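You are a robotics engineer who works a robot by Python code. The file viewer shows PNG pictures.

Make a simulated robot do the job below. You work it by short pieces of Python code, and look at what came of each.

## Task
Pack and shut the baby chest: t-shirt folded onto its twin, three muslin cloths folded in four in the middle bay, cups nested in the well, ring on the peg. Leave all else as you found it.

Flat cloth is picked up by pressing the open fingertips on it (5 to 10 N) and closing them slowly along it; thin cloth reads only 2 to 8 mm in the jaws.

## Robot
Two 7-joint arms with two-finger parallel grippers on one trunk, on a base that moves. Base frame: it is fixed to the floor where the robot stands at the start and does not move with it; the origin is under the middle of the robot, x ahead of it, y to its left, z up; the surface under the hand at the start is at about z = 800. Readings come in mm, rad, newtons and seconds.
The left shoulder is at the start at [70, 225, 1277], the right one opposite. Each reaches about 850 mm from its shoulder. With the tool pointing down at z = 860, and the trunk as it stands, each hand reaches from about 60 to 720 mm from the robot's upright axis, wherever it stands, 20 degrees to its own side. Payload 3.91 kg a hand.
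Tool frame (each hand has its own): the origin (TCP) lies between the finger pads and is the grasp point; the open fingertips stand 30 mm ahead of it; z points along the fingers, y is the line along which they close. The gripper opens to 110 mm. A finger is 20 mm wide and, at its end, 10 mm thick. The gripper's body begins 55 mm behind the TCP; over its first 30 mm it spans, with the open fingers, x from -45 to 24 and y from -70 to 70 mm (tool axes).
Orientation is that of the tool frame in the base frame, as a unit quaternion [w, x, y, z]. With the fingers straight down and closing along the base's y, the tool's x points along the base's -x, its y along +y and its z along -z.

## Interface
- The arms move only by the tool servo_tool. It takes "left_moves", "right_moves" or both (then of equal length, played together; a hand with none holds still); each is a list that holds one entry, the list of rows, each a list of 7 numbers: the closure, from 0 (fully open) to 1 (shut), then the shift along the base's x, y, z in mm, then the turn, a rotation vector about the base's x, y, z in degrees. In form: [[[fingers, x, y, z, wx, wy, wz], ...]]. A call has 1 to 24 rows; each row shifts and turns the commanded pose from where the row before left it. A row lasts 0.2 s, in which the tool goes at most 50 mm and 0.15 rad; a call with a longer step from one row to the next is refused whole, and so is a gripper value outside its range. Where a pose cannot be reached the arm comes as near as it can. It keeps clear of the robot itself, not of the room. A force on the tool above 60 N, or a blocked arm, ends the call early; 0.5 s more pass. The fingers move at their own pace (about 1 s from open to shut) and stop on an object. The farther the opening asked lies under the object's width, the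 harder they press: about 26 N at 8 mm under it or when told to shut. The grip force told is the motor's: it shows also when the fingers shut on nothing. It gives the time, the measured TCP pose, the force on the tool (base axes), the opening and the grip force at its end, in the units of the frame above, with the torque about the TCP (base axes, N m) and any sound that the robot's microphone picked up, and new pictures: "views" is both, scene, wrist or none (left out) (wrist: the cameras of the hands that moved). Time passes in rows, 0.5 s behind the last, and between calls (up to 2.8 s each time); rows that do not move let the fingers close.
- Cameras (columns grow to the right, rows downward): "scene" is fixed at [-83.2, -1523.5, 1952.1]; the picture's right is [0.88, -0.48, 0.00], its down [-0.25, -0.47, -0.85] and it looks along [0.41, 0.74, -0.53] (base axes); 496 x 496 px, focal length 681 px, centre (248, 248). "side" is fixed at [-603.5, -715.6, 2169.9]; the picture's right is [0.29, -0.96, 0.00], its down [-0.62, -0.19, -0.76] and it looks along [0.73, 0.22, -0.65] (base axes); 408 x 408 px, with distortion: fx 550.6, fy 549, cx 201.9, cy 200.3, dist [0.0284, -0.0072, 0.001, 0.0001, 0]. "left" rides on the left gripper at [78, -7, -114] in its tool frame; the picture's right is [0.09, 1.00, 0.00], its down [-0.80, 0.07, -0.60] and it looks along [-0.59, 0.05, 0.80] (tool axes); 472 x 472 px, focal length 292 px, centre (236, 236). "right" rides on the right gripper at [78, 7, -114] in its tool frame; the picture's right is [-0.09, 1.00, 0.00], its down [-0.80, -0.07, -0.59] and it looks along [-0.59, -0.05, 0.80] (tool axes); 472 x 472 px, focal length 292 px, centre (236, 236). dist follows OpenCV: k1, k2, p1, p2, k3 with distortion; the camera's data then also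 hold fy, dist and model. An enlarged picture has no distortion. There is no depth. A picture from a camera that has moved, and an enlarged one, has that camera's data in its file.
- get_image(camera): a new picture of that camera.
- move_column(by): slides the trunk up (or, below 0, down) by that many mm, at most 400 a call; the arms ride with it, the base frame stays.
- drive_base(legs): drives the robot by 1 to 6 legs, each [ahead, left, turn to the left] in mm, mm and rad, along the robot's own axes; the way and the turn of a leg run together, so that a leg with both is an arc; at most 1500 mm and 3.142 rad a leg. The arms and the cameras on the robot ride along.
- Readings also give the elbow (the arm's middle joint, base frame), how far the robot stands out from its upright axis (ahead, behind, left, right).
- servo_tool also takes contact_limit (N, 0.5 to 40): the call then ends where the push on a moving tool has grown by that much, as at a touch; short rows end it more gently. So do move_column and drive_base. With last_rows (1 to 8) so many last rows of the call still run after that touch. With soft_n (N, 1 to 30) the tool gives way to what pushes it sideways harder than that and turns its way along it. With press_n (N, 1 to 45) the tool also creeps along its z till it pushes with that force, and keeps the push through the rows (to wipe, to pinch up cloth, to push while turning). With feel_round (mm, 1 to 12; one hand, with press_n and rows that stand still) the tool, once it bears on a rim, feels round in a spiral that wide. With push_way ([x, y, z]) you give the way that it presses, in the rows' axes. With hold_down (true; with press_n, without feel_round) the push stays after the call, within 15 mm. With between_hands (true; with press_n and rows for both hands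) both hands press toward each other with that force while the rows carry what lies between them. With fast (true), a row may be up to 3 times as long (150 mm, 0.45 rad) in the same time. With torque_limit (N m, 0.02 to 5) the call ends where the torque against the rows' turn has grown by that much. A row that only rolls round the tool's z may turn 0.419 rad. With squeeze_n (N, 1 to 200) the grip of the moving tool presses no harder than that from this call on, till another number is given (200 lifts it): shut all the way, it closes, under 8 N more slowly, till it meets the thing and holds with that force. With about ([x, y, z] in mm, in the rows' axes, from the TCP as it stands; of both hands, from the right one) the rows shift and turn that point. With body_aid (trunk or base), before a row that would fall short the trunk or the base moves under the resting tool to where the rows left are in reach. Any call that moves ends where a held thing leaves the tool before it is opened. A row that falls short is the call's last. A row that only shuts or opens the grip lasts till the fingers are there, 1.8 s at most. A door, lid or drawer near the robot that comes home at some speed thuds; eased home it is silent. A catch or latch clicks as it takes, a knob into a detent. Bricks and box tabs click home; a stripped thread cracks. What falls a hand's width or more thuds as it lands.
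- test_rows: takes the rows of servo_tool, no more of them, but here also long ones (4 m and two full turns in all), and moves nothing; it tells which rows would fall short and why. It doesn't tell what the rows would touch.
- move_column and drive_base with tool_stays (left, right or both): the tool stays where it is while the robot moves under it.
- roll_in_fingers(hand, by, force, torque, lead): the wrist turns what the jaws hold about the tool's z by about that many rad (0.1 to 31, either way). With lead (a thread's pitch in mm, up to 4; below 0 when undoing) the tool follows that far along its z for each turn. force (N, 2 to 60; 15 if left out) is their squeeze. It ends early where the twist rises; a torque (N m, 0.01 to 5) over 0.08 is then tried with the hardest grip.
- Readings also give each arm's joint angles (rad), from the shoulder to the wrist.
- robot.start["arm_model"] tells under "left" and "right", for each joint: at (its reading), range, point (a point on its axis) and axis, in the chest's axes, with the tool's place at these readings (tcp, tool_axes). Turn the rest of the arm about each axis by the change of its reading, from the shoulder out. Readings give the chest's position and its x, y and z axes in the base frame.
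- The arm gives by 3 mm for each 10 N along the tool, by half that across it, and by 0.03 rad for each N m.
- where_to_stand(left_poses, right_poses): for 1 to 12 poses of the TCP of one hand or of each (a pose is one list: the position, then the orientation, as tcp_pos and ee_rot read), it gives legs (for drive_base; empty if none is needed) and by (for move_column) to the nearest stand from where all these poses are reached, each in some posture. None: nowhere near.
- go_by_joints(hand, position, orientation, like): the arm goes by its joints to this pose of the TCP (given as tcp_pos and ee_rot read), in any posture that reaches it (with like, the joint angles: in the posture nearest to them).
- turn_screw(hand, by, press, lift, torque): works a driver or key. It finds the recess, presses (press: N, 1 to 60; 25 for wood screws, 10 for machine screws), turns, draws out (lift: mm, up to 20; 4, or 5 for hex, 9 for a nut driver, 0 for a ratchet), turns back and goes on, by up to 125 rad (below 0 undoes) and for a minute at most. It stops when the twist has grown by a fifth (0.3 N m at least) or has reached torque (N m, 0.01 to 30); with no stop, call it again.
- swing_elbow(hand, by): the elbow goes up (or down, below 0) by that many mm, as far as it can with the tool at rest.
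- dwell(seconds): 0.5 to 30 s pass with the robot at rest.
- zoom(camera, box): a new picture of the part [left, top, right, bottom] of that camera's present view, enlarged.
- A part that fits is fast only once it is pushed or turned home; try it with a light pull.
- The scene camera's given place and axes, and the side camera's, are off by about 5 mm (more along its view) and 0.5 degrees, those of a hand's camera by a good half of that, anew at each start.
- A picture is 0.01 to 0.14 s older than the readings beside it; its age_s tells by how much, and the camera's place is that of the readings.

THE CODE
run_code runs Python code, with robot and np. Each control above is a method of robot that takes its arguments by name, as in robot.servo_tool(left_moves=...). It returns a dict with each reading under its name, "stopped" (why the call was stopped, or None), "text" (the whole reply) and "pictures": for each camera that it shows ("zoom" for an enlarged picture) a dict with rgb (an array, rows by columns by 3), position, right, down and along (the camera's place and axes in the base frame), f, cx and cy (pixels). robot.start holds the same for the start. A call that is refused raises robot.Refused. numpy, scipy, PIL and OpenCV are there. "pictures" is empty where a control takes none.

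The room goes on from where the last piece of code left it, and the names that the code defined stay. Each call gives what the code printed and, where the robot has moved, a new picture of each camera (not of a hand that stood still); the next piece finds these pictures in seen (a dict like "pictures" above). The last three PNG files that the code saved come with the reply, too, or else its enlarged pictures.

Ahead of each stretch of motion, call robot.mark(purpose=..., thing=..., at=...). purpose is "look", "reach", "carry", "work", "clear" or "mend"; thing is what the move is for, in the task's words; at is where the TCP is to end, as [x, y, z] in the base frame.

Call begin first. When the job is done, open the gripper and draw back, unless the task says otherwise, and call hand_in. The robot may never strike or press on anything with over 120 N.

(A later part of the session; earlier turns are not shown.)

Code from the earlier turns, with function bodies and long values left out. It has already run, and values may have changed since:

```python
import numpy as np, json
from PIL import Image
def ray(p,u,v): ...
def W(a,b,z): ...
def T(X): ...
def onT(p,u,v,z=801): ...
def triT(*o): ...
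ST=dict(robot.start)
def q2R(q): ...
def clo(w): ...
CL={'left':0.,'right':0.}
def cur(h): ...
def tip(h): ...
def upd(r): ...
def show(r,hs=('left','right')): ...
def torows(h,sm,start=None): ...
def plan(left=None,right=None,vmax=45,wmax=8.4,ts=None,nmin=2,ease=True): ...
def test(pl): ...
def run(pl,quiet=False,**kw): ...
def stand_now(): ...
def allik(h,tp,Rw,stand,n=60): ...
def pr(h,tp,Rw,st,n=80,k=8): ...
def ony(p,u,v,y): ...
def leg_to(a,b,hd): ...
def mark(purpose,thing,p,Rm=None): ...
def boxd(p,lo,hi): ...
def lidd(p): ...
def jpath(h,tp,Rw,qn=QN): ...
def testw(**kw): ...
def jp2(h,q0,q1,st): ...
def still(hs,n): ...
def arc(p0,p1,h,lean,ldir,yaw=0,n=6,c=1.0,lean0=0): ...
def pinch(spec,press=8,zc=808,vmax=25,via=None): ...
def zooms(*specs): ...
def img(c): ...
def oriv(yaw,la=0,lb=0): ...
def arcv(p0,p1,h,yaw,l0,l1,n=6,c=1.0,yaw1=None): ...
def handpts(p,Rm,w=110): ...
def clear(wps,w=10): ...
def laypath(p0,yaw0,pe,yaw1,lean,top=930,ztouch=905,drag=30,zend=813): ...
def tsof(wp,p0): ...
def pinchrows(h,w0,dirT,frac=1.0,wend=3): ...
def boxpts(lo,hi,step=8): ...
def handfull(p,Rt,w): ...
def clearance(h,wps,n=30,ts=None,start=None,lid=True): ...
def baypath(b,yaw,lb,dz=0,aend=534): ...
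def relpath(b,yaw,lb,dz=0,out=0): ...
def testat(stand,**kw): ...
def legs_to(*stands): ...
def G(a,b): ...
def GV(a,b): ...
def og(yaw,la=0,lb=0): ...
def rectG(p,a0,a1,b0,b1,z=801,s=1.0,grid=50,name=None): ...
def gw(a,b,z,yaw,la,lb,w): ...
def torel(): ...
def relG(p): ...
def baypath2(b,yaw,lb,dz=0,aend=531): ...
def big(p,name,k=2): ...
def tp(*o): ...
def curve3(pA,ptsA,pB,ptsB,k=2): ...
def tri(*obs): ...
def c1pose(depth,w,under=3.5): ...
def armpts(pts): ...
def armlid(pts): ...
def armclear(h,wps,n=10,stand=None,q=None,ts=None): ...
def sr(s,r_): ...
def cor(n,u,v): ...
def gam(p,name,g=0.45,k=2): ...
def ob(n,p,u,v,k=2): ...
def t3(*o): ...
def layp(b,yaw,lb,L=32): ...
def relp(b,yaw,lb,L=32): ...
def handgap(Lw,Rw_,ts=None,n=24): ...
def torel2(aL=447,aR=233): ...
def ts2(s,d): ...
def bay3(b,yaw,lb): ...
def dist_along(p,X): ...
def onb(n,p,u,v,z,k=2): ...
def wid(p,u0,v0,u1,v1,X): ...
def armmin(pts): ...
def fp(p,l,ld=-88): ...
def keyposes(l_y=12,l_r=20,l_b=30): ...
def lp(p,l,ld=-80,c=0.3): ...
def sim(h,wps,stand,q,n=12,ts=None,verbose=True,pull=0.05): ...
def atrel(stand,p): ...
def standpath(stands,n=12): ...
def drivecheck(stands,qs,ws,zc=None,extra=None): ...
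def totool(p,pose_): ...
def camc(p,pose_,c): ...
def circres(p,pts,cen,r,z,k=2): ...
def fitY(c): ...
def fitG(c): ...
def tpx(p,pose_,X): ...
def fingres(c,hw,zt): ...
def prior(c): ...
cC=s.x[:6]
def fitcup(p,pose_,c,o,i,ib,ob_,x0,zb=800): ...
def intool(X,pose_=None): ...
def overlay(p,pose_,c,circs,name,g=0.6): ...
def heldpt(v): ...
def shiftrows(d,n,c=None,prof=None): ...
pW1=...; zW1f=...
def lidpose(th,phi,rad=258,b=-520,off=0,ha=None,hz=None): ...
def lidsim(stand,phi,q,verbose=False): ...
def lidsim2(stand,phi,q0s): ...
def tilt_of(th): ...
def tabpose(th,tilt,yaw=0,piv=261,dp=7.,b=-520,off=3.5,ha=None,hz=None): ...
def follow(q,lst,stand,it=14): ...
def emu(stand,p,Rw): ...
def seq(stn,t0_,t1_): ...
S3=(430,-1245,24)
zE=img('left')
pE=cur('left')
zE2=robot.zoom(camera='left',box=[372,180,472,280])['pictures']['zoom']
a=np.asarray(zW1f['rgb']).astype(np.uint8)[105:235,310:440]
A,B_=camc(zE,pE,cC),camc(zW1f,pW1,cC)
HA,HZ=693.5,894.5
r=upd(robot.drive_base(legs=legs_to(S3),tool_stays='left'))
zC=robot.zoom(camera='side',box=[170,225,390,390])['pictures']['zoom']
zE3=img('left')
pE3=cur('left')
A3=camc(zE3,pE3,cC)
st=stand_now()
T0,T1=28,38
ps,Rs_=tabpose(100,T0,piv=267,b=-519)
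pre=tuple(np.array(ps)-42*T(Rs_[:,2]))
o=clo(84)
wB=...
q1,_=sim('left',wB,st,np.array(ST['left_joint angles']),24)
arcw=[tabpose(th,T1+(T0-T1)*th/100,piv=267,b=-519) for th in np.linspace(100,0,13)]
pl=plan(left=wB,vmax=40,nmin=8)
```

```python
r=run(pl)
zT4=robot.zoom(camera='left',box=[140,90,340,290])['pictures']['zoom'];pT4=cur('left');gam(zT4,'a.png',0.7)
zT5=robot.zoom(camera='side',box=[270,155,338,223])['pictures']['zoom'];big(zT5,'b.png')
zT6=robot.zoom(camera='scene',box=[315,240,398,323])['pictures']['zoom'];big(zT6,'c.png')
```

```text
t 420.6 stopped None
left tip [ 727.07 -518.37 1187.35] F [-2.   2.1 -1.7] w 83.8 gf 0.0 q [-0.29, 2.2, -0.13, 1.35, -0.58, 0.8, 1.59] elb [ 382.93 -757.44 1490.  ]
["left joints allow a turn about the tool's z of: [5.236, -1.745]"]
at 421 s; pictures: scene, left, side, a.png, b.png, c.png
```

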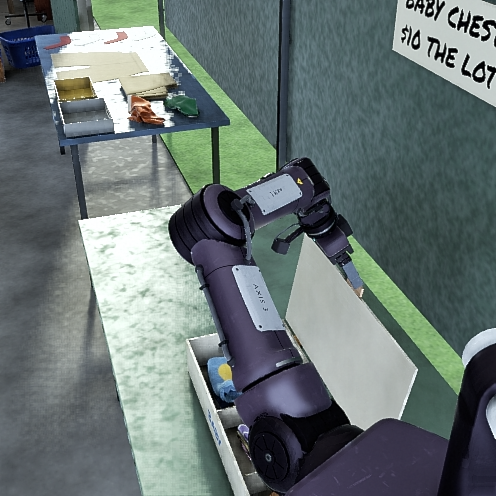

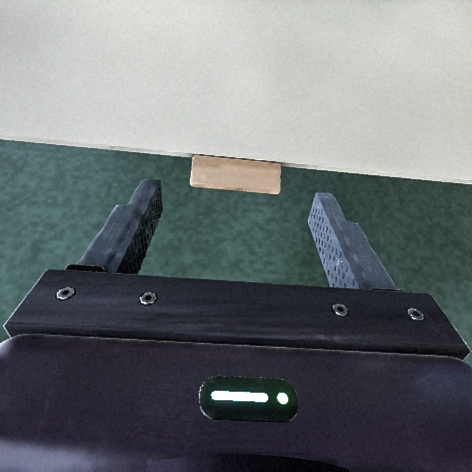

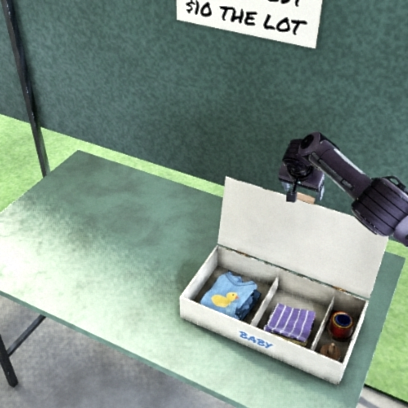

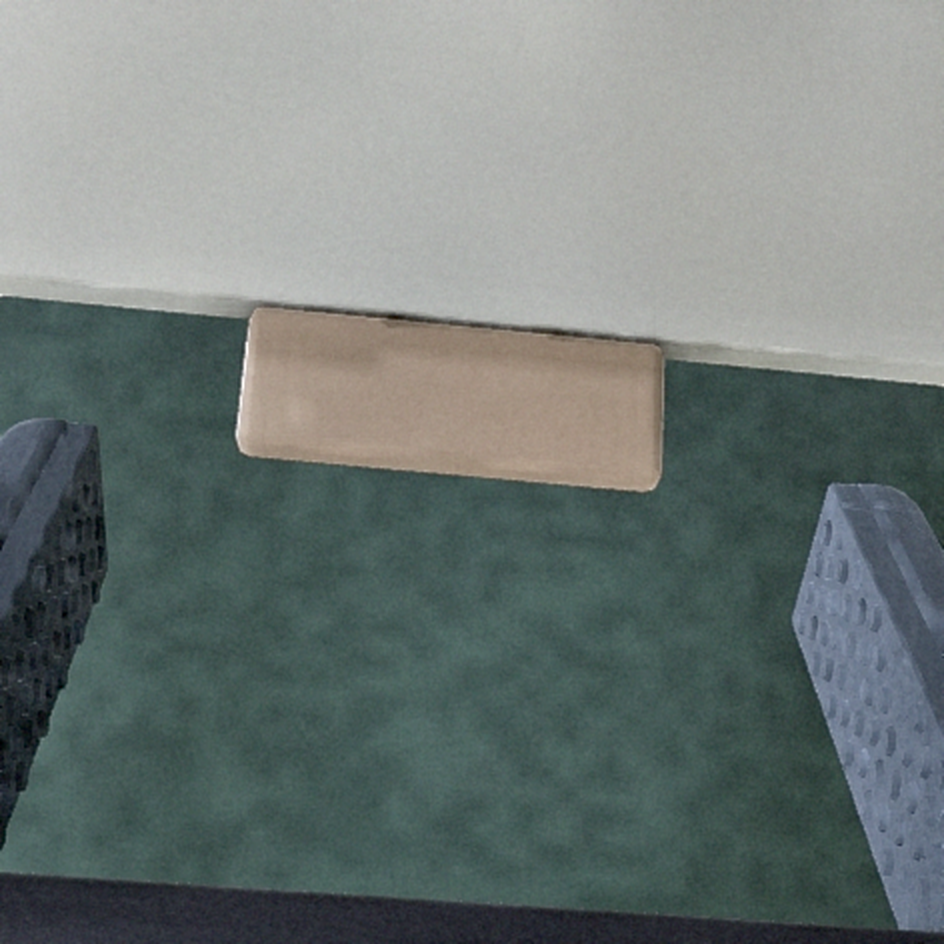

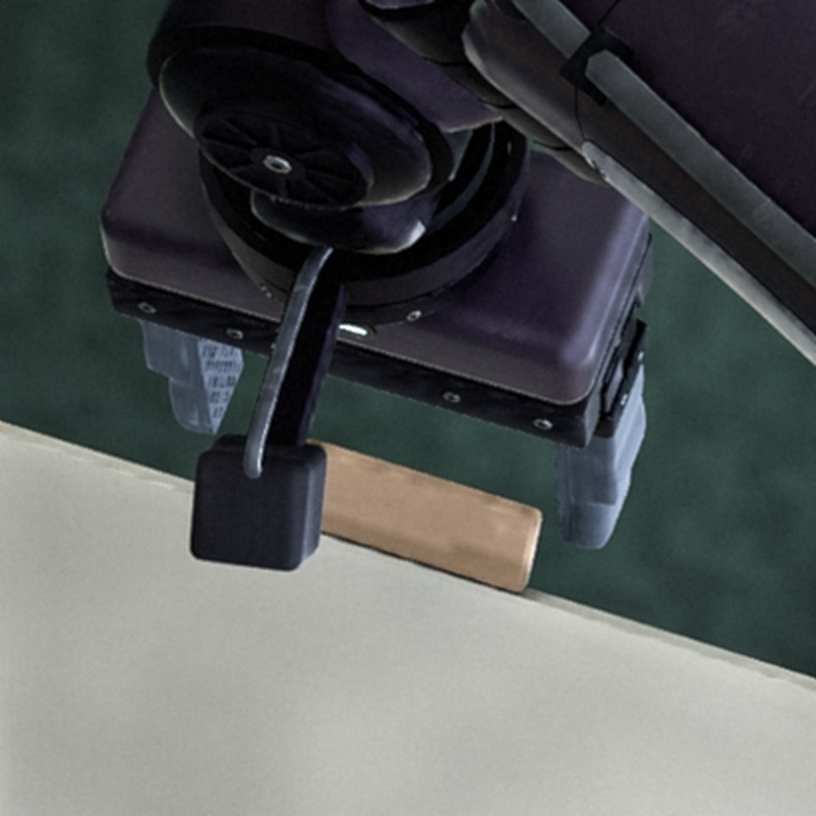

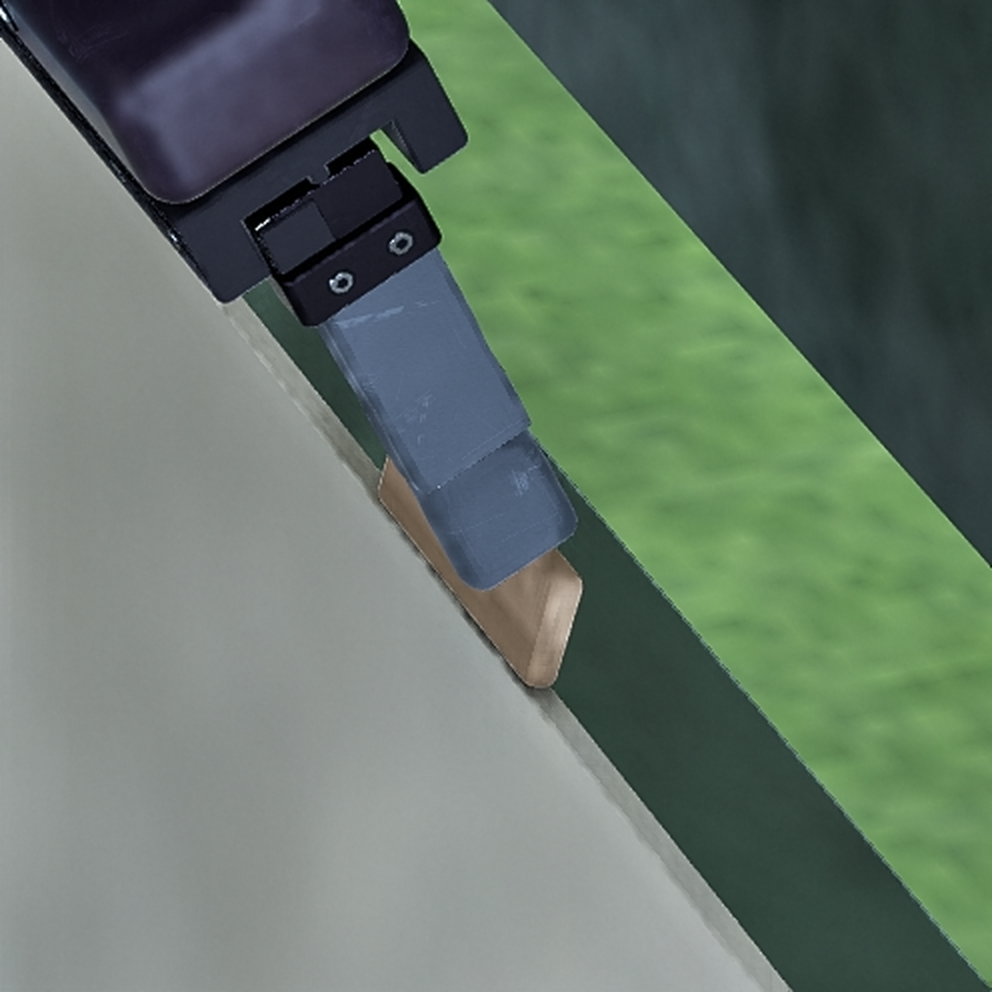

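```python
def onplane(p,u,v,axis,val):
    o_,d=ray(p,u/2,v/2);o_,d=T(o_),T(d);return o_+d*(val-o_[axis])/d[axis]
pc=camc(zT4,pT4,cC)
for a_ in(734,738,742):
    P=[onplane(pc,u,v,0,a_+da) for (u,v),da in(((250,308),0),((666,345),0),((234,453),6),((660,492),6))]
    print(a_,'base',(P[0]+P[1])/2,'w',abs(P[0][1]-P[1][1]).round(1),'r',np.hypot((P[0][0]+P[1][0])/2-HA,(P[0][2]+P[1][2])/2-HZ).round(1),'top',(P[2]+P[3])/2,'w',abs(P[2][1]-P[3][1]).round(1),'r',np.hypot((P[2][0]+P[3][0])/2-HA,(P[2][2]+P[3][2])/2-HZ).round(1))
x,Rm=pT4;wv=ST['left_grip_width']
ft=T(x+Rm@np.array([0,-wv/2-9,30]));fo=onplane(zT6,526,566,1,ft[1]);print('finger',ft,fo,ft-fo)
for uv in((568,580),(540,686)): P=onplane(zT6,*uv,1,-549.3)+(ft-fo);print(P,np.hypot(P[0]-HA,P[2]-HZ).round(1),np.degrees(np.arctan2(P[2]-HZ,HA-P[0])).round(1))
```

```text
734 base [ 734.   -519.49 1153.05] w 55.6 r 261.7 top [ 740.   -519.64 1172.27] w 56.0 r 281.6
738 base [ 738.   -519.3  1149.65] w 57.1 r 259.0 top [ 744.   -519.46 1169.52] w 57.5 r 279.6
742 base [ 742.   -519.12 1146.26] w 58.6 r 256.4 top [ 748.   -519.29 1166.77] w 59.0 r 277.7
finger [ 726.99 -569.27 1187.54] [ 725.03 -569.27 1191.66] [ 1.95  0.   -4.12]
[ 746.61 -549.3  1166.81] 277.4 101.0
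[ 743.52 -549.3  1145.92] 256.3 101.3
at 421 s; pictures: none, as the robot has not moved
```

```python
TH0=100.5
def tp_(th,piv=271,**k): return tabpose(th,T1+(T0-T1)*th/TH0,piv=piv,dp=6,b=-519.2,**k)
ps,Rs_=tp_(TH0);print(ps)
mark('reach','tab of the lid',ps,Rs_)
pl=plan(left=[(ps,Rs_,clo(74))],vmax=14,nmin=4)
r=run(pl,quiet=True);print(tip('left'),r['left_contact_force'],r['stopped'])
r=run({'left':[[clo(50),0,0,0,0,0,0]]},squeeze_n=20)
zT7=robot.zoom(camera='left',box=[140,110,340,290])['pictures']['zoom'];pT7=cur('left');gam(zT7,'a.png',0.7)
zT6=robot.zoom(camera='scene',box=[315,240,398,323])['pictures']['zoom'];big(zT6,'c.png')
```

```text
(np.float64(749.1440489615611), np.float64(-519.2), np.float64(1155.0265700534555))
[ 748.83 -519.41 1154.45] [-1.0, 1.8, 1.2] None
t 422.9 stopped None
left tip [ 748.56 -519.4  1154.63] F [-1.5 -0.1 -0.3] w 59.8 gf 18.4 q [-0.43, 2.19, -0.04, 1.33, -0.53, 0.74, 1.62] elb [ 402.58 -747.92 1476.  ]
["left joints allow a turn about the tool's z of: [5.236, -1.745]"]
at 423 s; pictures: scene, left, side, a.png, c.png
```

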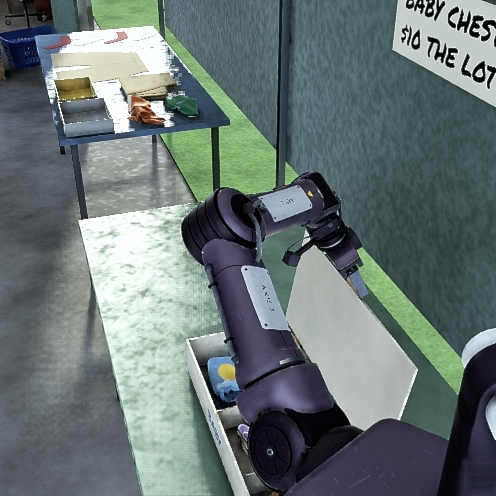

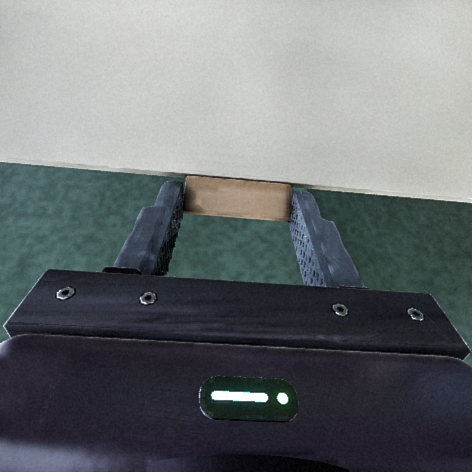

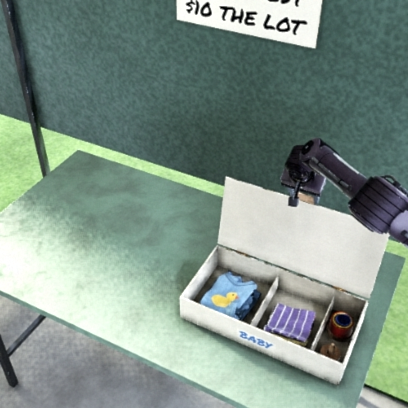

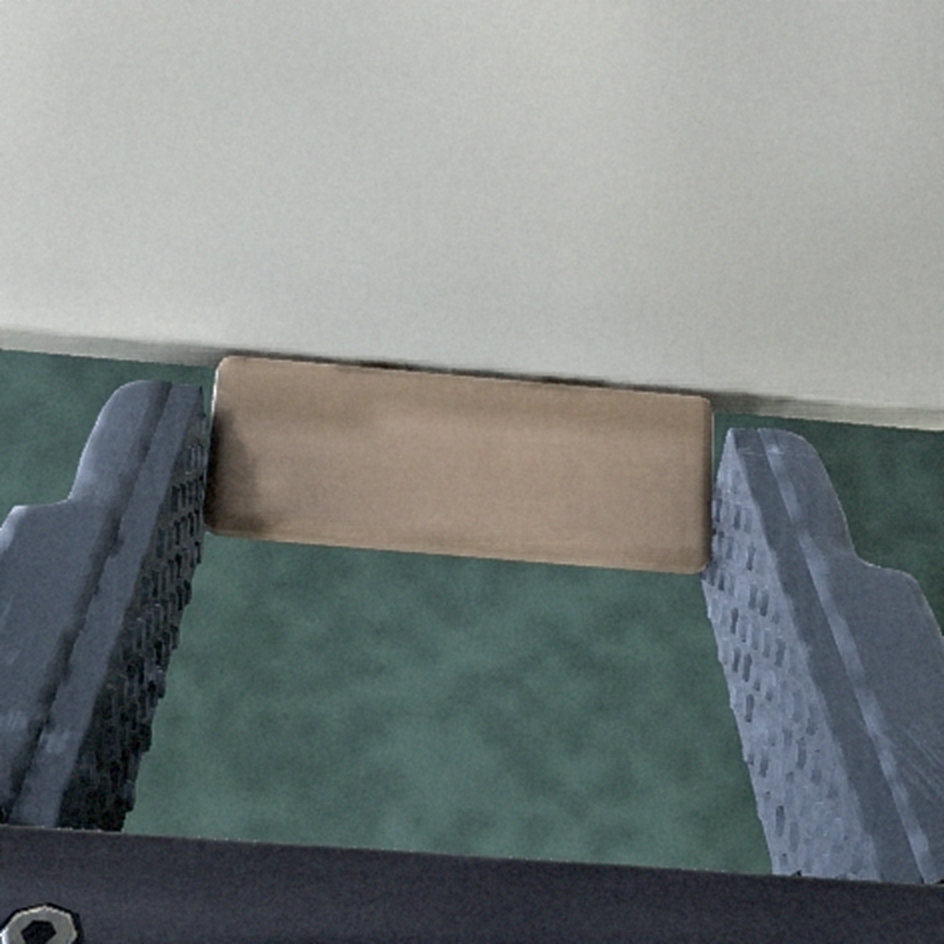

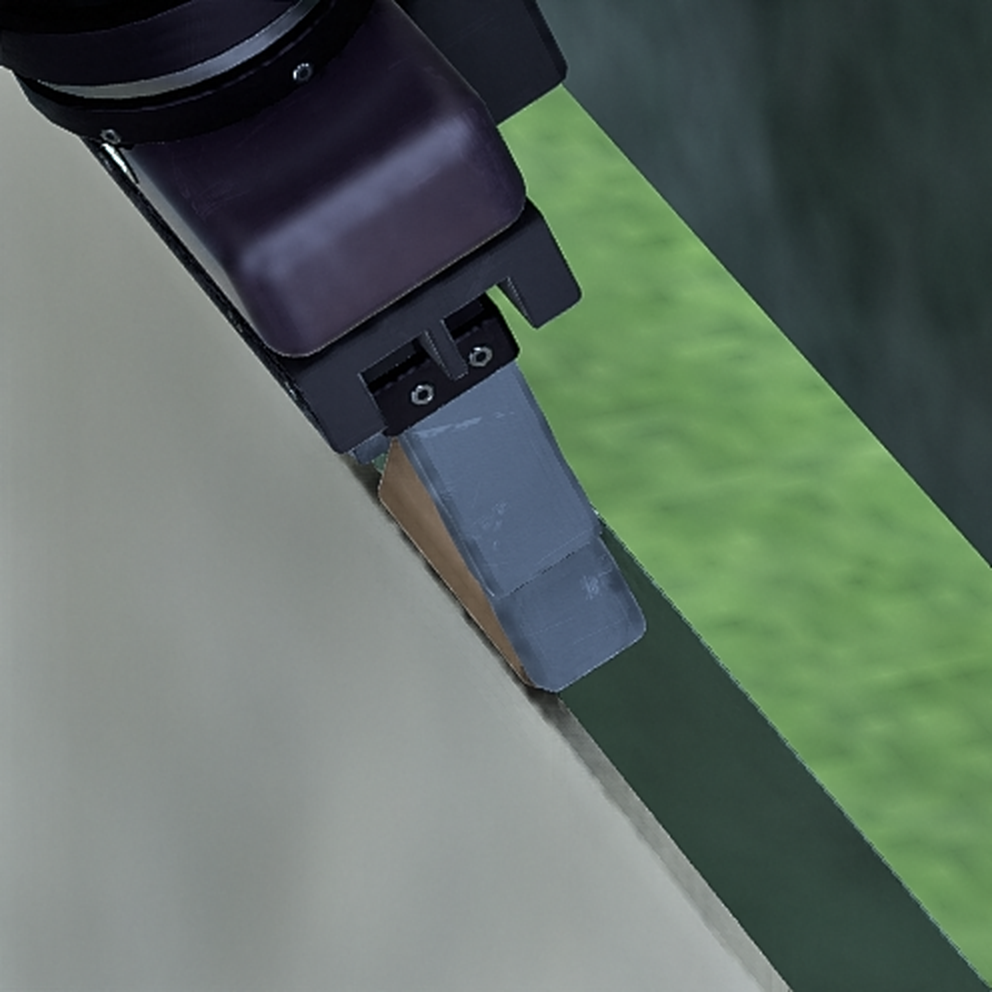

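```python
p7=camc(zT7,pT7,cC)
for n,a_,b_ in(('baseR',(250,308),(218,355)),('baseL',(666,345),(715,398)),('topR',(234,453),(203,529)),('topL',(660,492),(708,574))):
    print(n,triT((pc,a_[0]/2,a_[1]/2),(p7,b_[0]/2,b_[1]/2)))
def arcrows(th0,th1,n,prof=None,piv=271,c=None,piv1=None):
    w=np.array(prof if prof is not None else np.minimum(1,np.minimum(np.arange(n)+1,n-np.arange(n))/2.5),float);s=np.cumsum(w)/w.sum()
    piv1=piv if piv1 is None else piv1
    p0,R0_=tp_(th0,piv);sm=[]
    for f in s:
        p,Rw=tp_(th0+(th1-th0)*f,piv+(piv1-piv)*f);sm.append((W(*p)-30*Rw[:,2],Rw,CL['left'] if c is None else c))
    return torows('left',sm,(W(*p0)-30*R0_[:,2],R0_))
def lidstate(r):
    x,Rm=cur('left');pv=T(x+24*Rm[:,2]);d=np.array([HA-pv[0],pv[2]-HZ]);th=np.arctan2(d[1],d[0]);F=T(r['left_contact_force'])
    print('pivot',pv,'r',np.linalg.norm(d).round(1),'th',(np.degrees(th)-0.74).round(1),'F radial',(F@[-np.cos(th),0,np.sin(th)]).round(1),'F opening',(F@[np.sin(th),0,np.cos(th)]).round(1),'Fb',F[1].round(1),'tq',T(r['left_wrist_torque']))
lidstate(r)
zK0=robot.zoom(camera='side',box=[170,280,360,400])['pictures']['zoom']
mark('work','lid: shut it by its tab',*tp_(0))
r=run({'left':arcrows(TH0,88,6)},contact_limit=12);lidstate(r)
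zT8=robot.zoom(camera='left',box=[140,110,340,290])['pictures']['zoom'];gam(zT8,'a.png',0.7)
zK1=robot.zoom(camera='side',box=[170,280,360,400])['pictures']['zoom']
d_=np.abs(np.asarray(zK0['rgb']).astype(float)-np.asarray(zK1['rgb']).astype(float)).max(2);Image.fromarray(np.clip(d_*3,0,255).astype(np.uint8)).save('b.png')
```

```text
baseR (array([ 744.38, -548.85, 1144.14]), [0.07, 0.07])
baseL (array([ 745.97, -489.11, 1143.2 ]), [0.29, 0.29])
topR (array([ 755.58, -549.73, 1161.23]), [0.13, 0.13])
topL (array([ 754.96, -488.51, 1162.55]), [0.33, 0.33])
pivot [ 745.78 -519.4  1159.94] r 270.5 th 100.4 F radial -0.6 F opening -1.4 Fb -0.4 tq [-0.16 -0.01 -0.25]
t 425.7 stopped None
left tip [ 690.11 -518.36 1159.56] F [2.2 2.2 2.2] w 59.8 gf 17.6 q [-0.12, 2.13, -0.3, 1.45, -0.55, 0.73, 1.52] elb [ 348.23 -756.39 1479.  ]
["left joints allow a turn about the tool's z of: [5.236, -1.745]"]
pivot [ 687.17 -518.36 1164.79] r 270.4 th 87.9 F radial 2.2 F opening 1.8 Fb 2.5 tq [-0.11  0.19 -0.08]
at 426 s; pictures: scene, left, side, a.png, b.png
```

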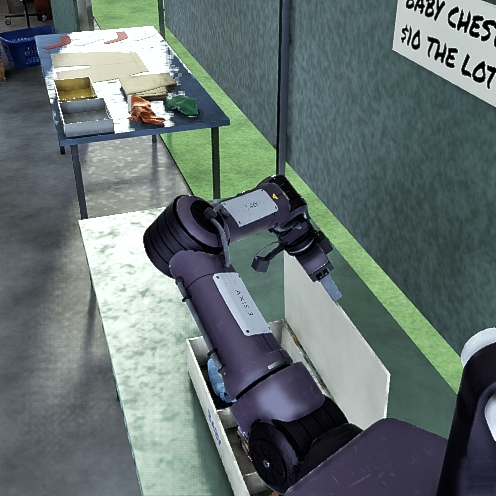

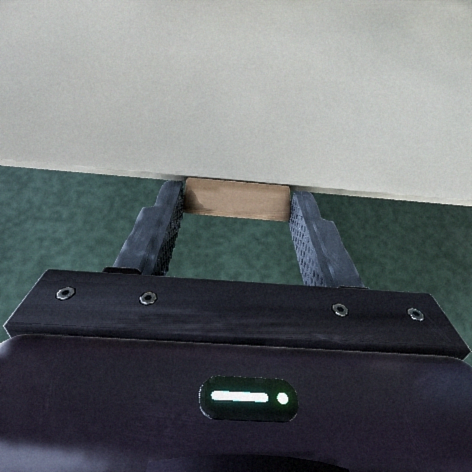

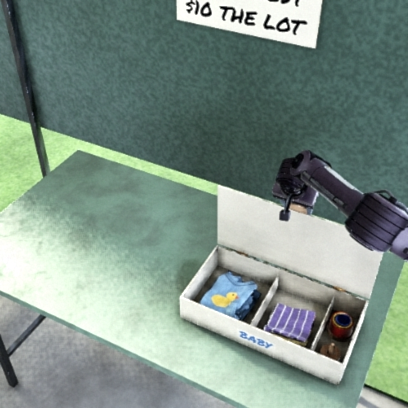

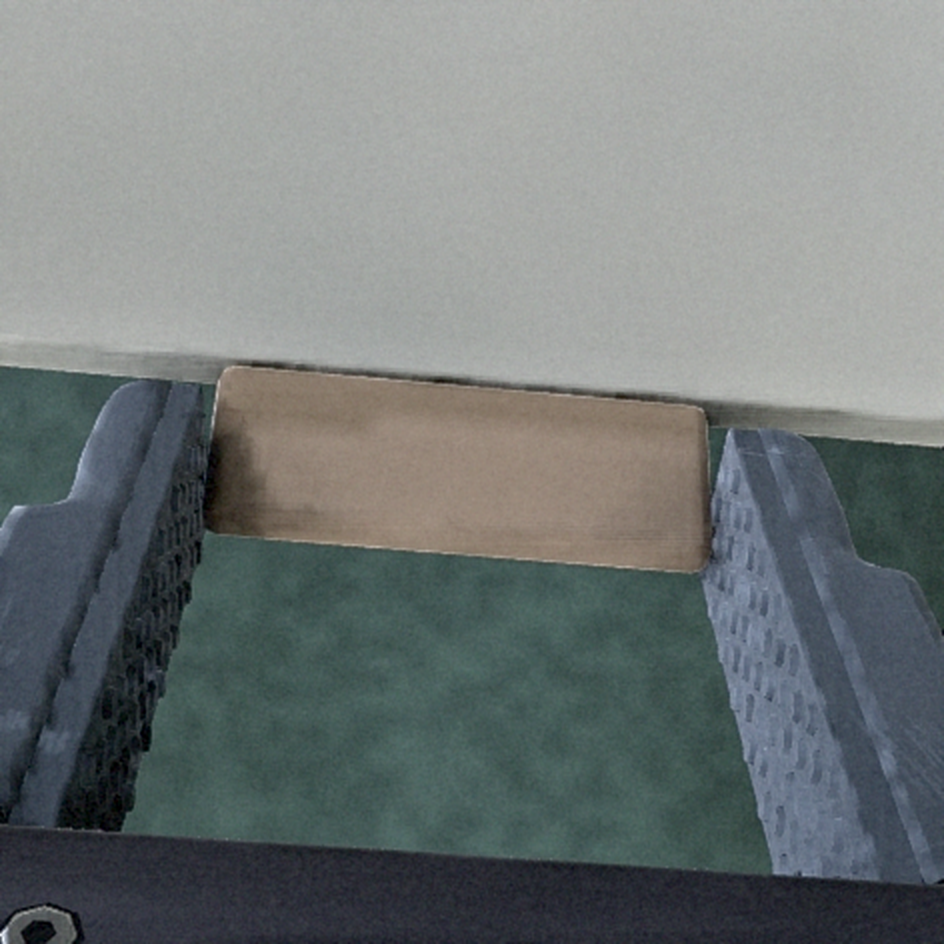

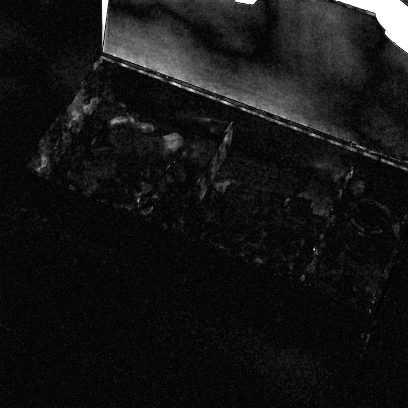

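```python
pv_=lambda th:271+2.6*np.cos(np.radians(th))
def arcrows2(th0,th1,n,prof=None,dr=0):
    w=np.array(prof if prof is not None else np.minimum(1,np.minimum(np.arange(n)+1,n-np.arange(n))/2.5),float);s=np.cumsum(w)/w.sum()
    p0,R0_=tp_(th0,pv_(th0));sm=[]
    for f in s:
        th=th0+(th1-th0)*f;p,Rw=tp_(th,pv_(th)+dr*f);sm.append((W(*p)-30*Rw[:,2],Rw,CL['left']))
    return torows('left',sm,(W(*p0)-30*R0_[:,2],R0_))
pl={'left':arcrows2(88,42,12)};t=test(pl)
if 'every row' in t['text']:
    r=run(pl);lidstate(r)
    zT8=robot.zoom(camera='left',box=[140,110,340,290])['pictures']['zoom'];gam(zT8,'a.png',0.7)
    z=robot.zoom(camera='side',box=[250,205,318,273])['pictures']['zoom'];big(z,'b.png')
```

```text
12 rows: every row is in reach
t 428.4 stopped None
left tip [ 497.42 -519.25 1073.21] F [ 1.3  2.3 -2.1] w 59.8 gf 18.0 q [0.53, 2.15, -1.26, 1.58, -0.28, 0.78, 1.25] elb [ 248.06 -793.16 1456.  ]
["left joints allow a turn about the tool's z of: [5.236, -2.094]"]
pivot [ 494.1  -519.23 1078.21] r 271.1 th 41.9 F radial -2.1 F opening -0.9 Fb 2.5 tq [-0.17 -0.03 -0.02]
at 428 s; pictures: scene, left, side, a.png, b.png
```

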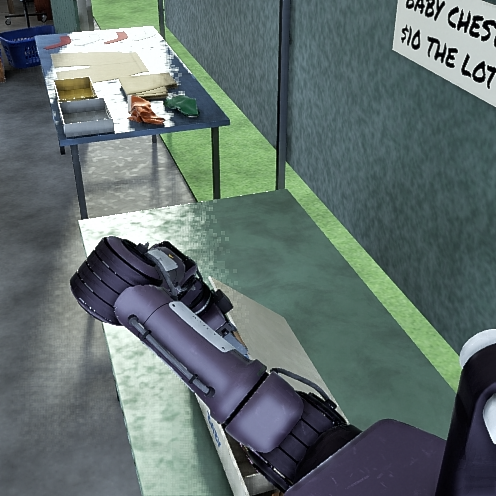

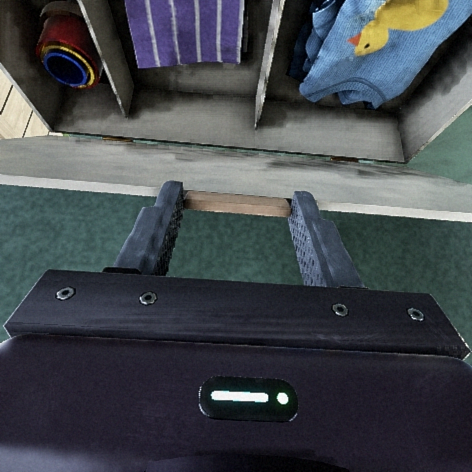

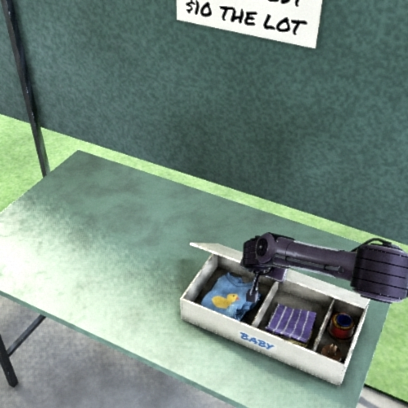

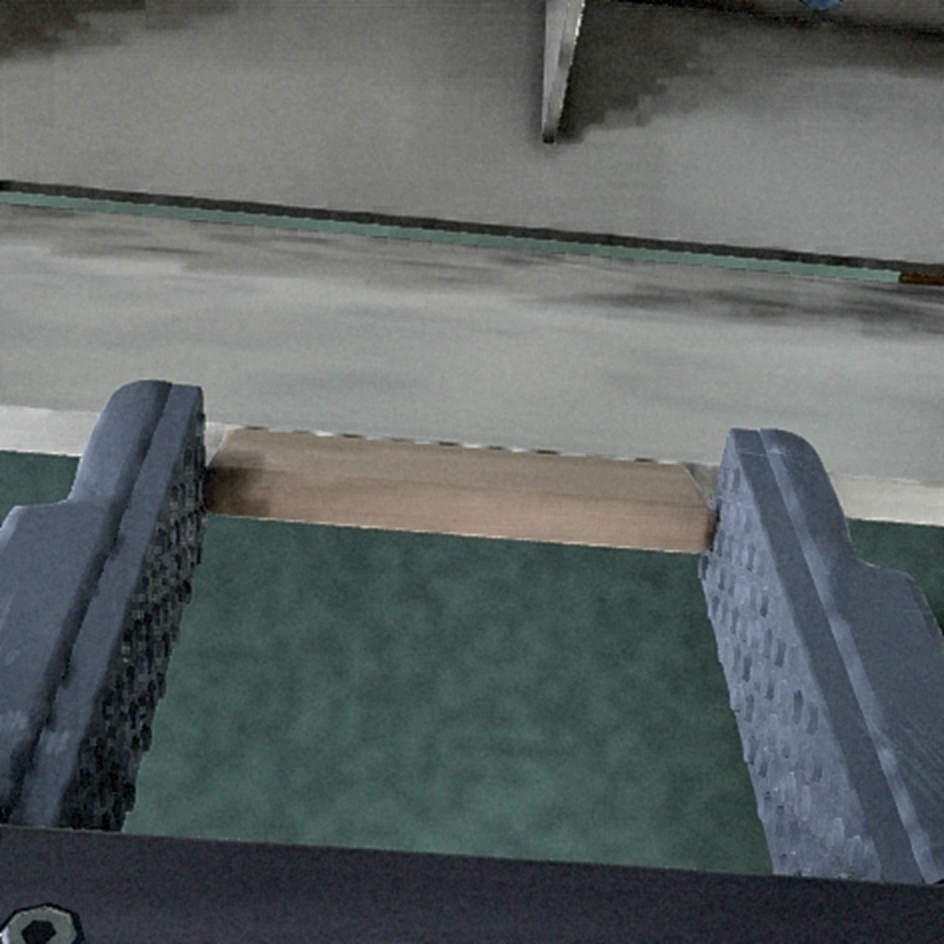

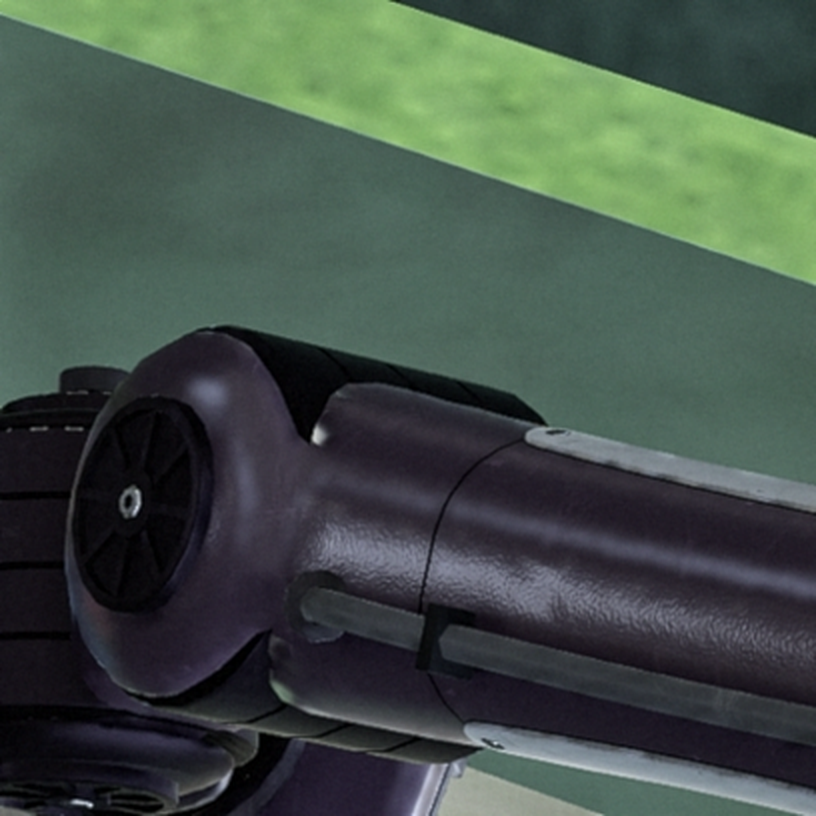

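```python
print(tip('left'), CL)
```

```text
[ 497.42 -519.25 1073.21] {'left': 0.5454545454545454, 'right': 0.6727272727272727}
at 428 s; pictures: none, as the robot has not moved
```

```python
rows=arcrows2(42,7,11)
print(np.round(rows,1))
pe,Re=tp_(-0.5,pv_(0))
print(pe, test({'left':rows}))
```

```text
[[  0.5  -4.8   0.8  -5.3  -0.   -0.1   0. ]
 [  0.5  -9.1   1.6 -10.9  -0.1  -0.3   0. ]
 [  0.5 -10.6   1.8 -14.3  -0.1  -0.4   0. ]
 [  0.5  -9.6   1.7 -15.   -0.1  -0.4  -0. ]
 [  0.5  -8.7   1.5 -15.6  -0.1  -0.4   0. ]
 [  0.5  -7.6   1.3 -16.1  -0.1  -0.4  -0. ]
 [  0.5  -6.6   1.2 -16.6  -0.1  -0.4   0. ]
 [  0.5  -5.5   1.  -17.   -0.1  -0.4  -0. ]
 [  0.5  -4.4   0.8 -17.3  -0.1  -0.4  -0. ]
 [  0.5  -2.7   0.5 -14.   -0.1  -0.3   0. ]
 [  0.5  -1.1   0.2  -7.1  -0.   -0.1   0. ]]
11 rows: every row is in reach
(np.float64(423.5779479214596), np.float64(-519.2), np.float64(890.8874314369265)) {'stopped': None, 'text': 'every row is in reach', 'every row is in reach': '', 'pictures': {}}
at 428 s; pictures: scene, side
```

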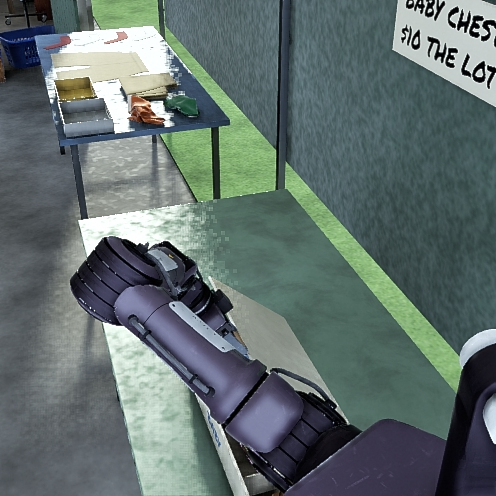

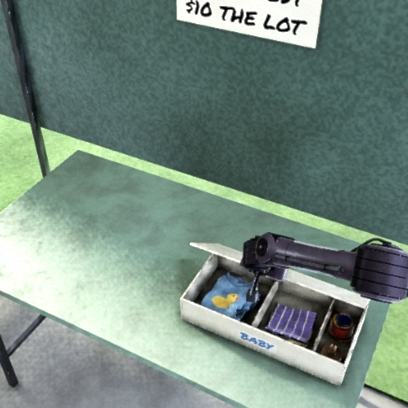

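```python
mark('work','chest lid',pe,Re)
r=run({'left':rows})
lidstate(r)
print(r['text'])
```

```text
t 431.1 stopped None
left tip [ 427.4  -519.43  925.25] F [2.4 0.9 0.1] w 60.0 gf 18.8 q [0.81, 1.87, -1.91, 1.31, 0.15, 0.78, 1.23] elb [ 249.46 -760.43 1369.  ]
["left joints allow a turn about the tool's z of: [4.712, -2.793]"]
pivot [ 423.76 -519.44  930.02] r 272.1 th 6.8 F radial -2.2 F opening 0.4 Fb 1.3 tq [-0.04  0.16  0.15]
time_s: 431.1
left_tcp_pos: [313.8, -582.1, 949.1]
left_ee_rot: [0.319, 0.081, 0.944, -0.027]
left_contact_force: [2.4, 0.9, 0.1]
left_wrist_torque: [-0.01, 0.16, 0.15]
left_grip_width: 60.0
left_grasp_force: 18.8
left_joint angles: [0.812, 1.868, -1.911, 1.311, 0.147, 0.784, 1.225]
left_elbow: [115.0, -792.0, 1369.0]
right_tcp_pos: [528.8, -1356.9, 994.6]
right_ee_rot: [-0.048, 0.78, -0.621, -0.061]
right_contact_force: [-0.6, 0.4, -0.4]
right_wrist_torque: [-0.3, -0.03, 0.06]
right_grip_width: 35.5
right_grasp_force: 0.0
right_joint angles: [1.414, 0.92, -1.719, 2.384, -1.29, -0.244, 1.412]
right_elbow: [574.0, -1681.0, 1293.0]
left joints allow a turn about the tool's z of: [4.712, -2.793]
trunk travel left (down, up): [-822.0, 118.0]
robot x, y, heading: [216.3, -1299.8, 0.225]
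stands out: [360.0, 260.0, 770.0, 520.0]
chest position: [218.3, -1296.1, 1326.0]
chest axes: [[0.975, 0.2224, -0.0028], [-0.2224, 0.975, -0.002], [0.0023, 0.0026, 1.0]]
at 431 s; pictures: scene, left, side
```

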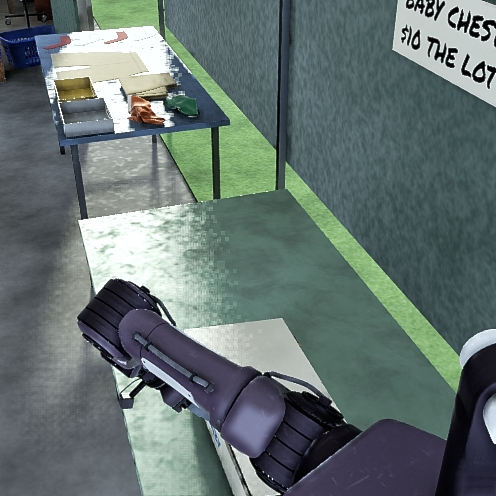

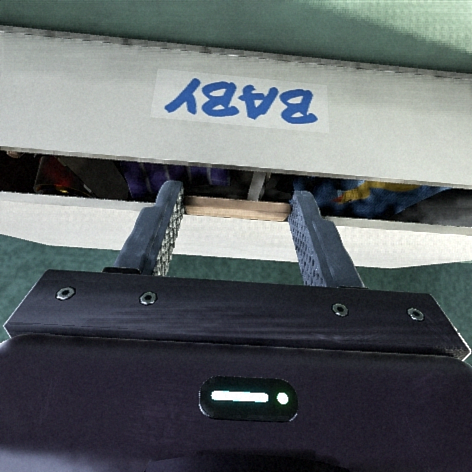

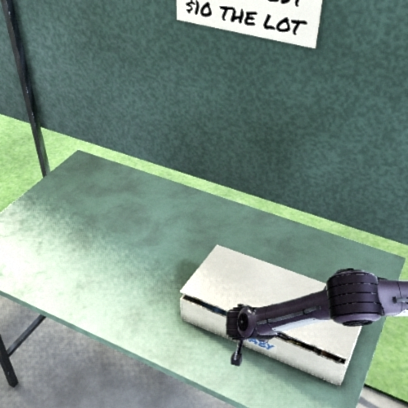

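```python
rows=arcrows2(7,-1.2,9,prof=[.7,1,1,1,.9,.7,.5,.4,.3])
print(np.round(rows,1))
r=run({'left':rows},contact_limit=7)
lidstate(r)
print(r['text'][:600])
```

```text
[[ 0.5 -0.6  0.1 -4.2 -0.  -0.1  0. ]
 [ 0.5 -0.7  0.1 -6.  -0.  -0.1 -0. ]
 [ 0.5 -0.6  0.1 -6.  -0.  -0.1 -0. ]
 [ 0.5 -0.4  0.1 -6.  -0.  -0.1  0. ]
 [ 0.5 -0.3  0.  -5.4 -0.  -0.1  0. ]
 [ 0.5 -0.1  0.  -4.2 -0.  -0.1  0. ]
 [ 0.5 -0.1  0.  -3.  -0.  -0.1 -0. ]
 [ 0.5 -0.   0.  -2.4 -0.  -0.  -0. ]
 [ 0.5 -0.   0.  -1.8 -0.  -0.  -0. ]]
t 433.5 stopped stopped in row 9 (left hand): the force on the tool changed by as much as was asked; the commanded pose now lies on the row's line, as far along as the tool got
left tip [ 425.07 -519.45  894.86] F [ 0.7 -0.2  1. ] w 59.8 gf 17.6 q [0.91, 1.77, -2.12, 1.21, 0.32, 0.78, 1.31] elb [ 261.7  -749.16 1344.  ]
["left joints allow a turn about the tool's z of: [4.712, -2.967]", "stopped in row 9 (left hand): the force on the tool changed by as much as was asked; the commanded pose now lies on the row's line, as far along as the tool got"]
pivot [ 421.35 -519.47  899.57] r 272.2 th 0.3 F radial -0.7 F opening 1.0 Fb -0.1 tq [-0.1  -0.23 -0.02]
time_s: 433.5
left_tcp_pos: [311.1, -581.7, 918.4]
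left_ee_rot: [0.327, 0.083, 0.941, -0.026]
left_contact_force: [0.7, -0.2, 1.0]
left_wrist_torque: [-0.14, -0.21, -0.02]
left_grip_width: 59.8
left_grasp_force: 17.6
left_joint angles: [0.913, 1.768, -2.117, 1.206, 0.319, 0.777, 1.312]
left_elbow: [129.0, -783.0, 1344.0]
right_tcp_pos: [528.8, -1357.1, 994.5]
right_ee_rot: [-0.048, 0.78, -0.621, -0.061]
right_contact_force: [0.6, -0.4, -1.7]
right_wrist_torque: [-0.02, 0.07, -0.12]
right_grip_width: 35.5
right_grasp_force: 0.0
right_joint angles: [1.415, 0.915, -1.717, 2.382, -1.292, -0.243, 1
at 433 s; pictures: scene, left, side
```

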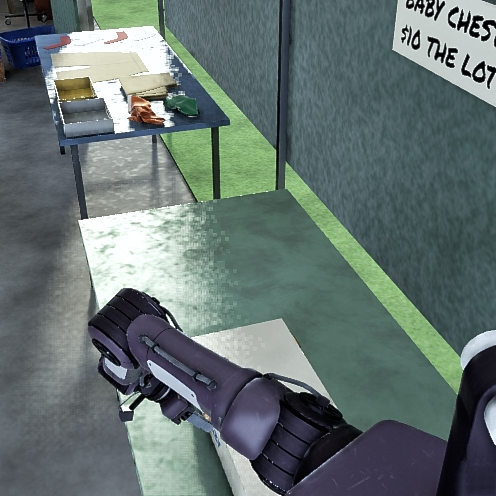

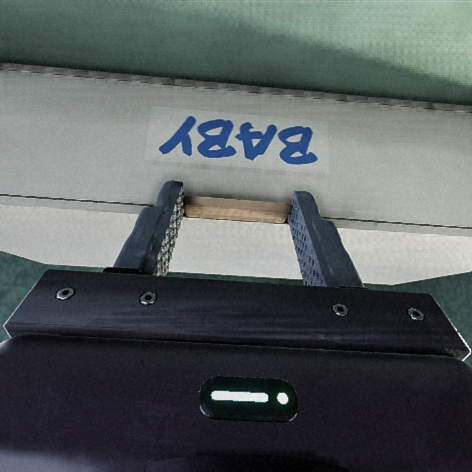

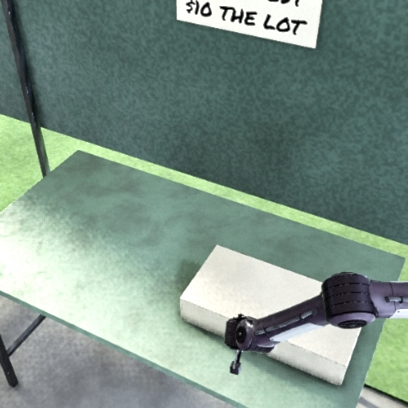

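```python
print(r['text'][600:])
from PIL import Image
z=robot.zoom(camera='left',box=[0,130,160,290])['pictures']['zoom'];Image.fromarray(z['rgb']).save('z1.png')
z=robot.zoom(camera='left',box=[312,130,472,290])['pictures']['zoom'];Image.fromarray(z['rgb']).save('z2.png')
z=robot.zoom(camera='side',box=[170,230,260,320])['pictures']['zoom'];Image.fromarray(z['rgb']).save('z3.png')
```

```text
.415]
right_elbow: [575.0, -1680.0, 1292.0]
left joints allow a turn about the tool's z of: [4.712, -2.967]
trunk travel left (down, up): [-821.0, 119.0]
robot x, y, heading: [216.3, -1299.9, 0.227]
stands out: [360.0, 260.0, 770.0, 520.0]
chest position: [218.0, -1297.3, 1326.0]
chest axes: [[0.9749, 0.2225, -0.0024], [-0.2225, 0.9749, -0.0012], [0.0021, 0.0017, 1.0]]
stopped in row 9 (left hand): the force on the tool changed by as much as was asked; the commanded pose now lies on the row's line, as far along as the tool got
at 433 s; pictures: z1.png, z2.png, z3.png
```

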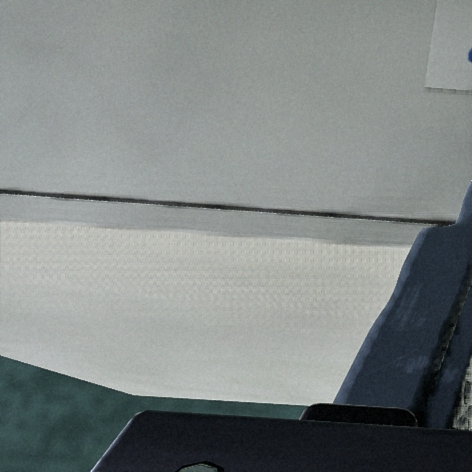

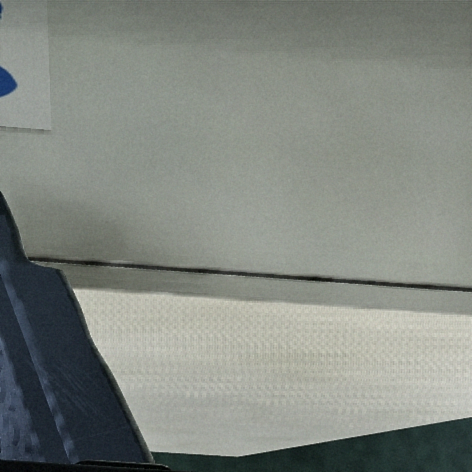

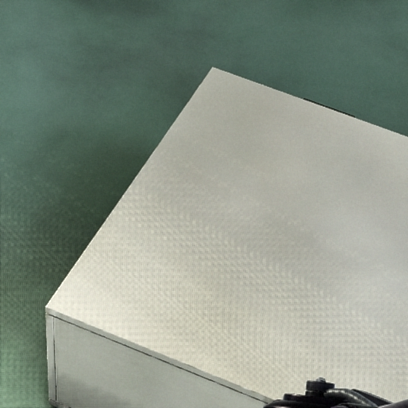

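```python
x,Rm=cur('left');t0=np.array(tip('left'));zt=T(Rm[:,2])
pend=t0-125*zt
print(t0,zt,pend)
rows=[[clo(74),0,0,0,0,0,0],[clo(78),0,0,0,0,0,0],[clo(80),0,0,0,0,0,0]]
prof=np.array([.15,.5,.9,1,1,.8,.4]);prof/=prof.sum()
for f in prof:
    d=-125*Rm[:,2]*f
    rows.append([clo(80),*[float(v) for v in d],0,0,0])
print(np.round(rows,2))
print(robot.test_rows(left_moves=[rows])['text'])
```

```text
[ 425.07 -519.45  894.86] [ 0.62  0.   -0.78] [ 347.6  -519.87  992.95]
[[  0.33   0.     0.     0.     0.     0.     0.  ]
 [  0.29   0.     0.     0.     0.     0.     0.  ]
 [  0.27   0.     0.     0.     0.     0.     0.  ]
 [  0.27  -2.41   0.41   3.1    0.     0.     0.  ]
 [  0.27  -8.04   1.36  10.33   0.     0.     0.  ]
 [  0.27 -14.47   2.44  18.59   0.     0.     0.  ]
 [  0.27 -16.08   2.72  20.65   0.     0.     0.  ]
 [  0.27 -16.08   2.72  20.65   0.     0.     0.  ]
 [  0.27 -12.87   2.17  16.52   0.     0.     0.  ]
 [  0.27  -6.43   1.09   8.26   0.     0.     0.  ]]
every row is in reach
at 433 s; pictures: scene, side
```

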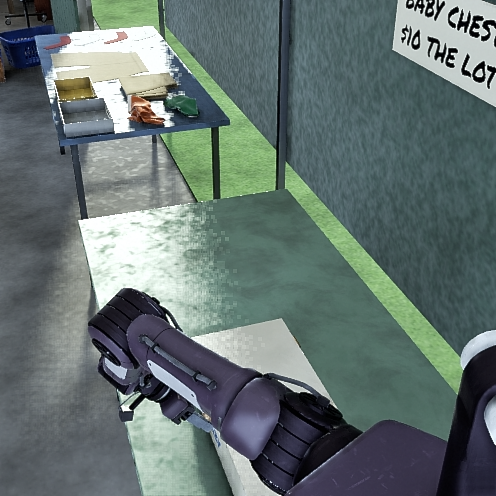

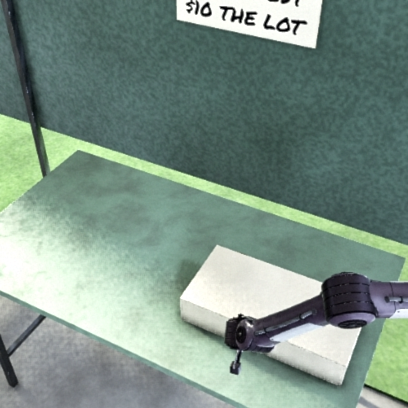

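```python
mark('clear','chest lid',tuple(pend),Rm)
rows=[[clo(76),0,0,0,0,0,0]]
for i,f in enumerate(prof):
    d=-125*Rm[:,2]*f
    rows.append([max(0.,clo(76+7*(i+1))),*[float(v) for v in d],0,0,0])
rr=[[CL['right'],0,0,0,0,0,0]]+[[0.,0,0,0,0,0,0] for _ in prof]
r=run({'left':rows,'right':rr})
print(r['text'][:900])
```

```text
t 435.9 stopped None
left tip [ 345.27 -520.46  992.82] F [ 0.2  0.9 -1.1] w 109.7 gf 0.1 q [0.77, 2.05, -1.93, 1.31, 0.22, 0.97, 1.24] elb [ 224.2  -790.22 1410.  ]
right tip [  752.15 -1241.86   965.26] F [ 0.1 -0.4 -1. ] w 109.9 gf 0.1 q [1.41, 0.92, -1.72, 2.38, -1.29, -0.24, 1.41] elb [  854.29 -1556.3   1292.  ]
["left joints allow a turn about the tool's z of: [5.061, -2.793]", "right joints allow a turn about the tool's z of: [1.571, -4.363]"]
time_s: 435.9
left_tcp_pos: [232.6, -569.1, 1016.6]
left_ee_rot: [0.321, 0.081, 0.943, -0.025]
left_contact_force: [0.2, 0.9, -1.1]
left_wrist_torque: [-0.11, 0.0, -0.08]
left_grip_width: 109.7
left_grasp_force: 0.1
left_joint angles: [0.766, 2.053, -1.925, 1.307, 0.223, 0.967, 1.237]
left_elbow: [85.0, -817.0, 1410.0]
right_tcp_pos: [528.5, -1357.2, 994.9]
right_ee_rot: [-0.048, 0.78, -0.621, -0.061]
right_contact_force: [0.1, -0.4, -1.0]
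right_wrist_torque: [-0.14, -0.09, -0.13]
right_grip_width: 109.9
right_grasp_force: 0.1
right_joint angles: [1.414, 0.918, -1.717, 2.382, -1.292, -0.243, 1.412]
right_elbow: [574.0, -1680.0, 1292.0]
left joints allow a turn about the tool's z of: [5.061, -2.793]
right joints allow a turn about the tool's z of: [1.571, -4.363]
trunk travel left (down, up): [-821.0, 119.0]
robot x, y, heading: [216.3, -1299.8, 0.225]
stands out: [360.0, 260.0, 800.0, 52
at 436 s; pictures: scene, right, left, side
```

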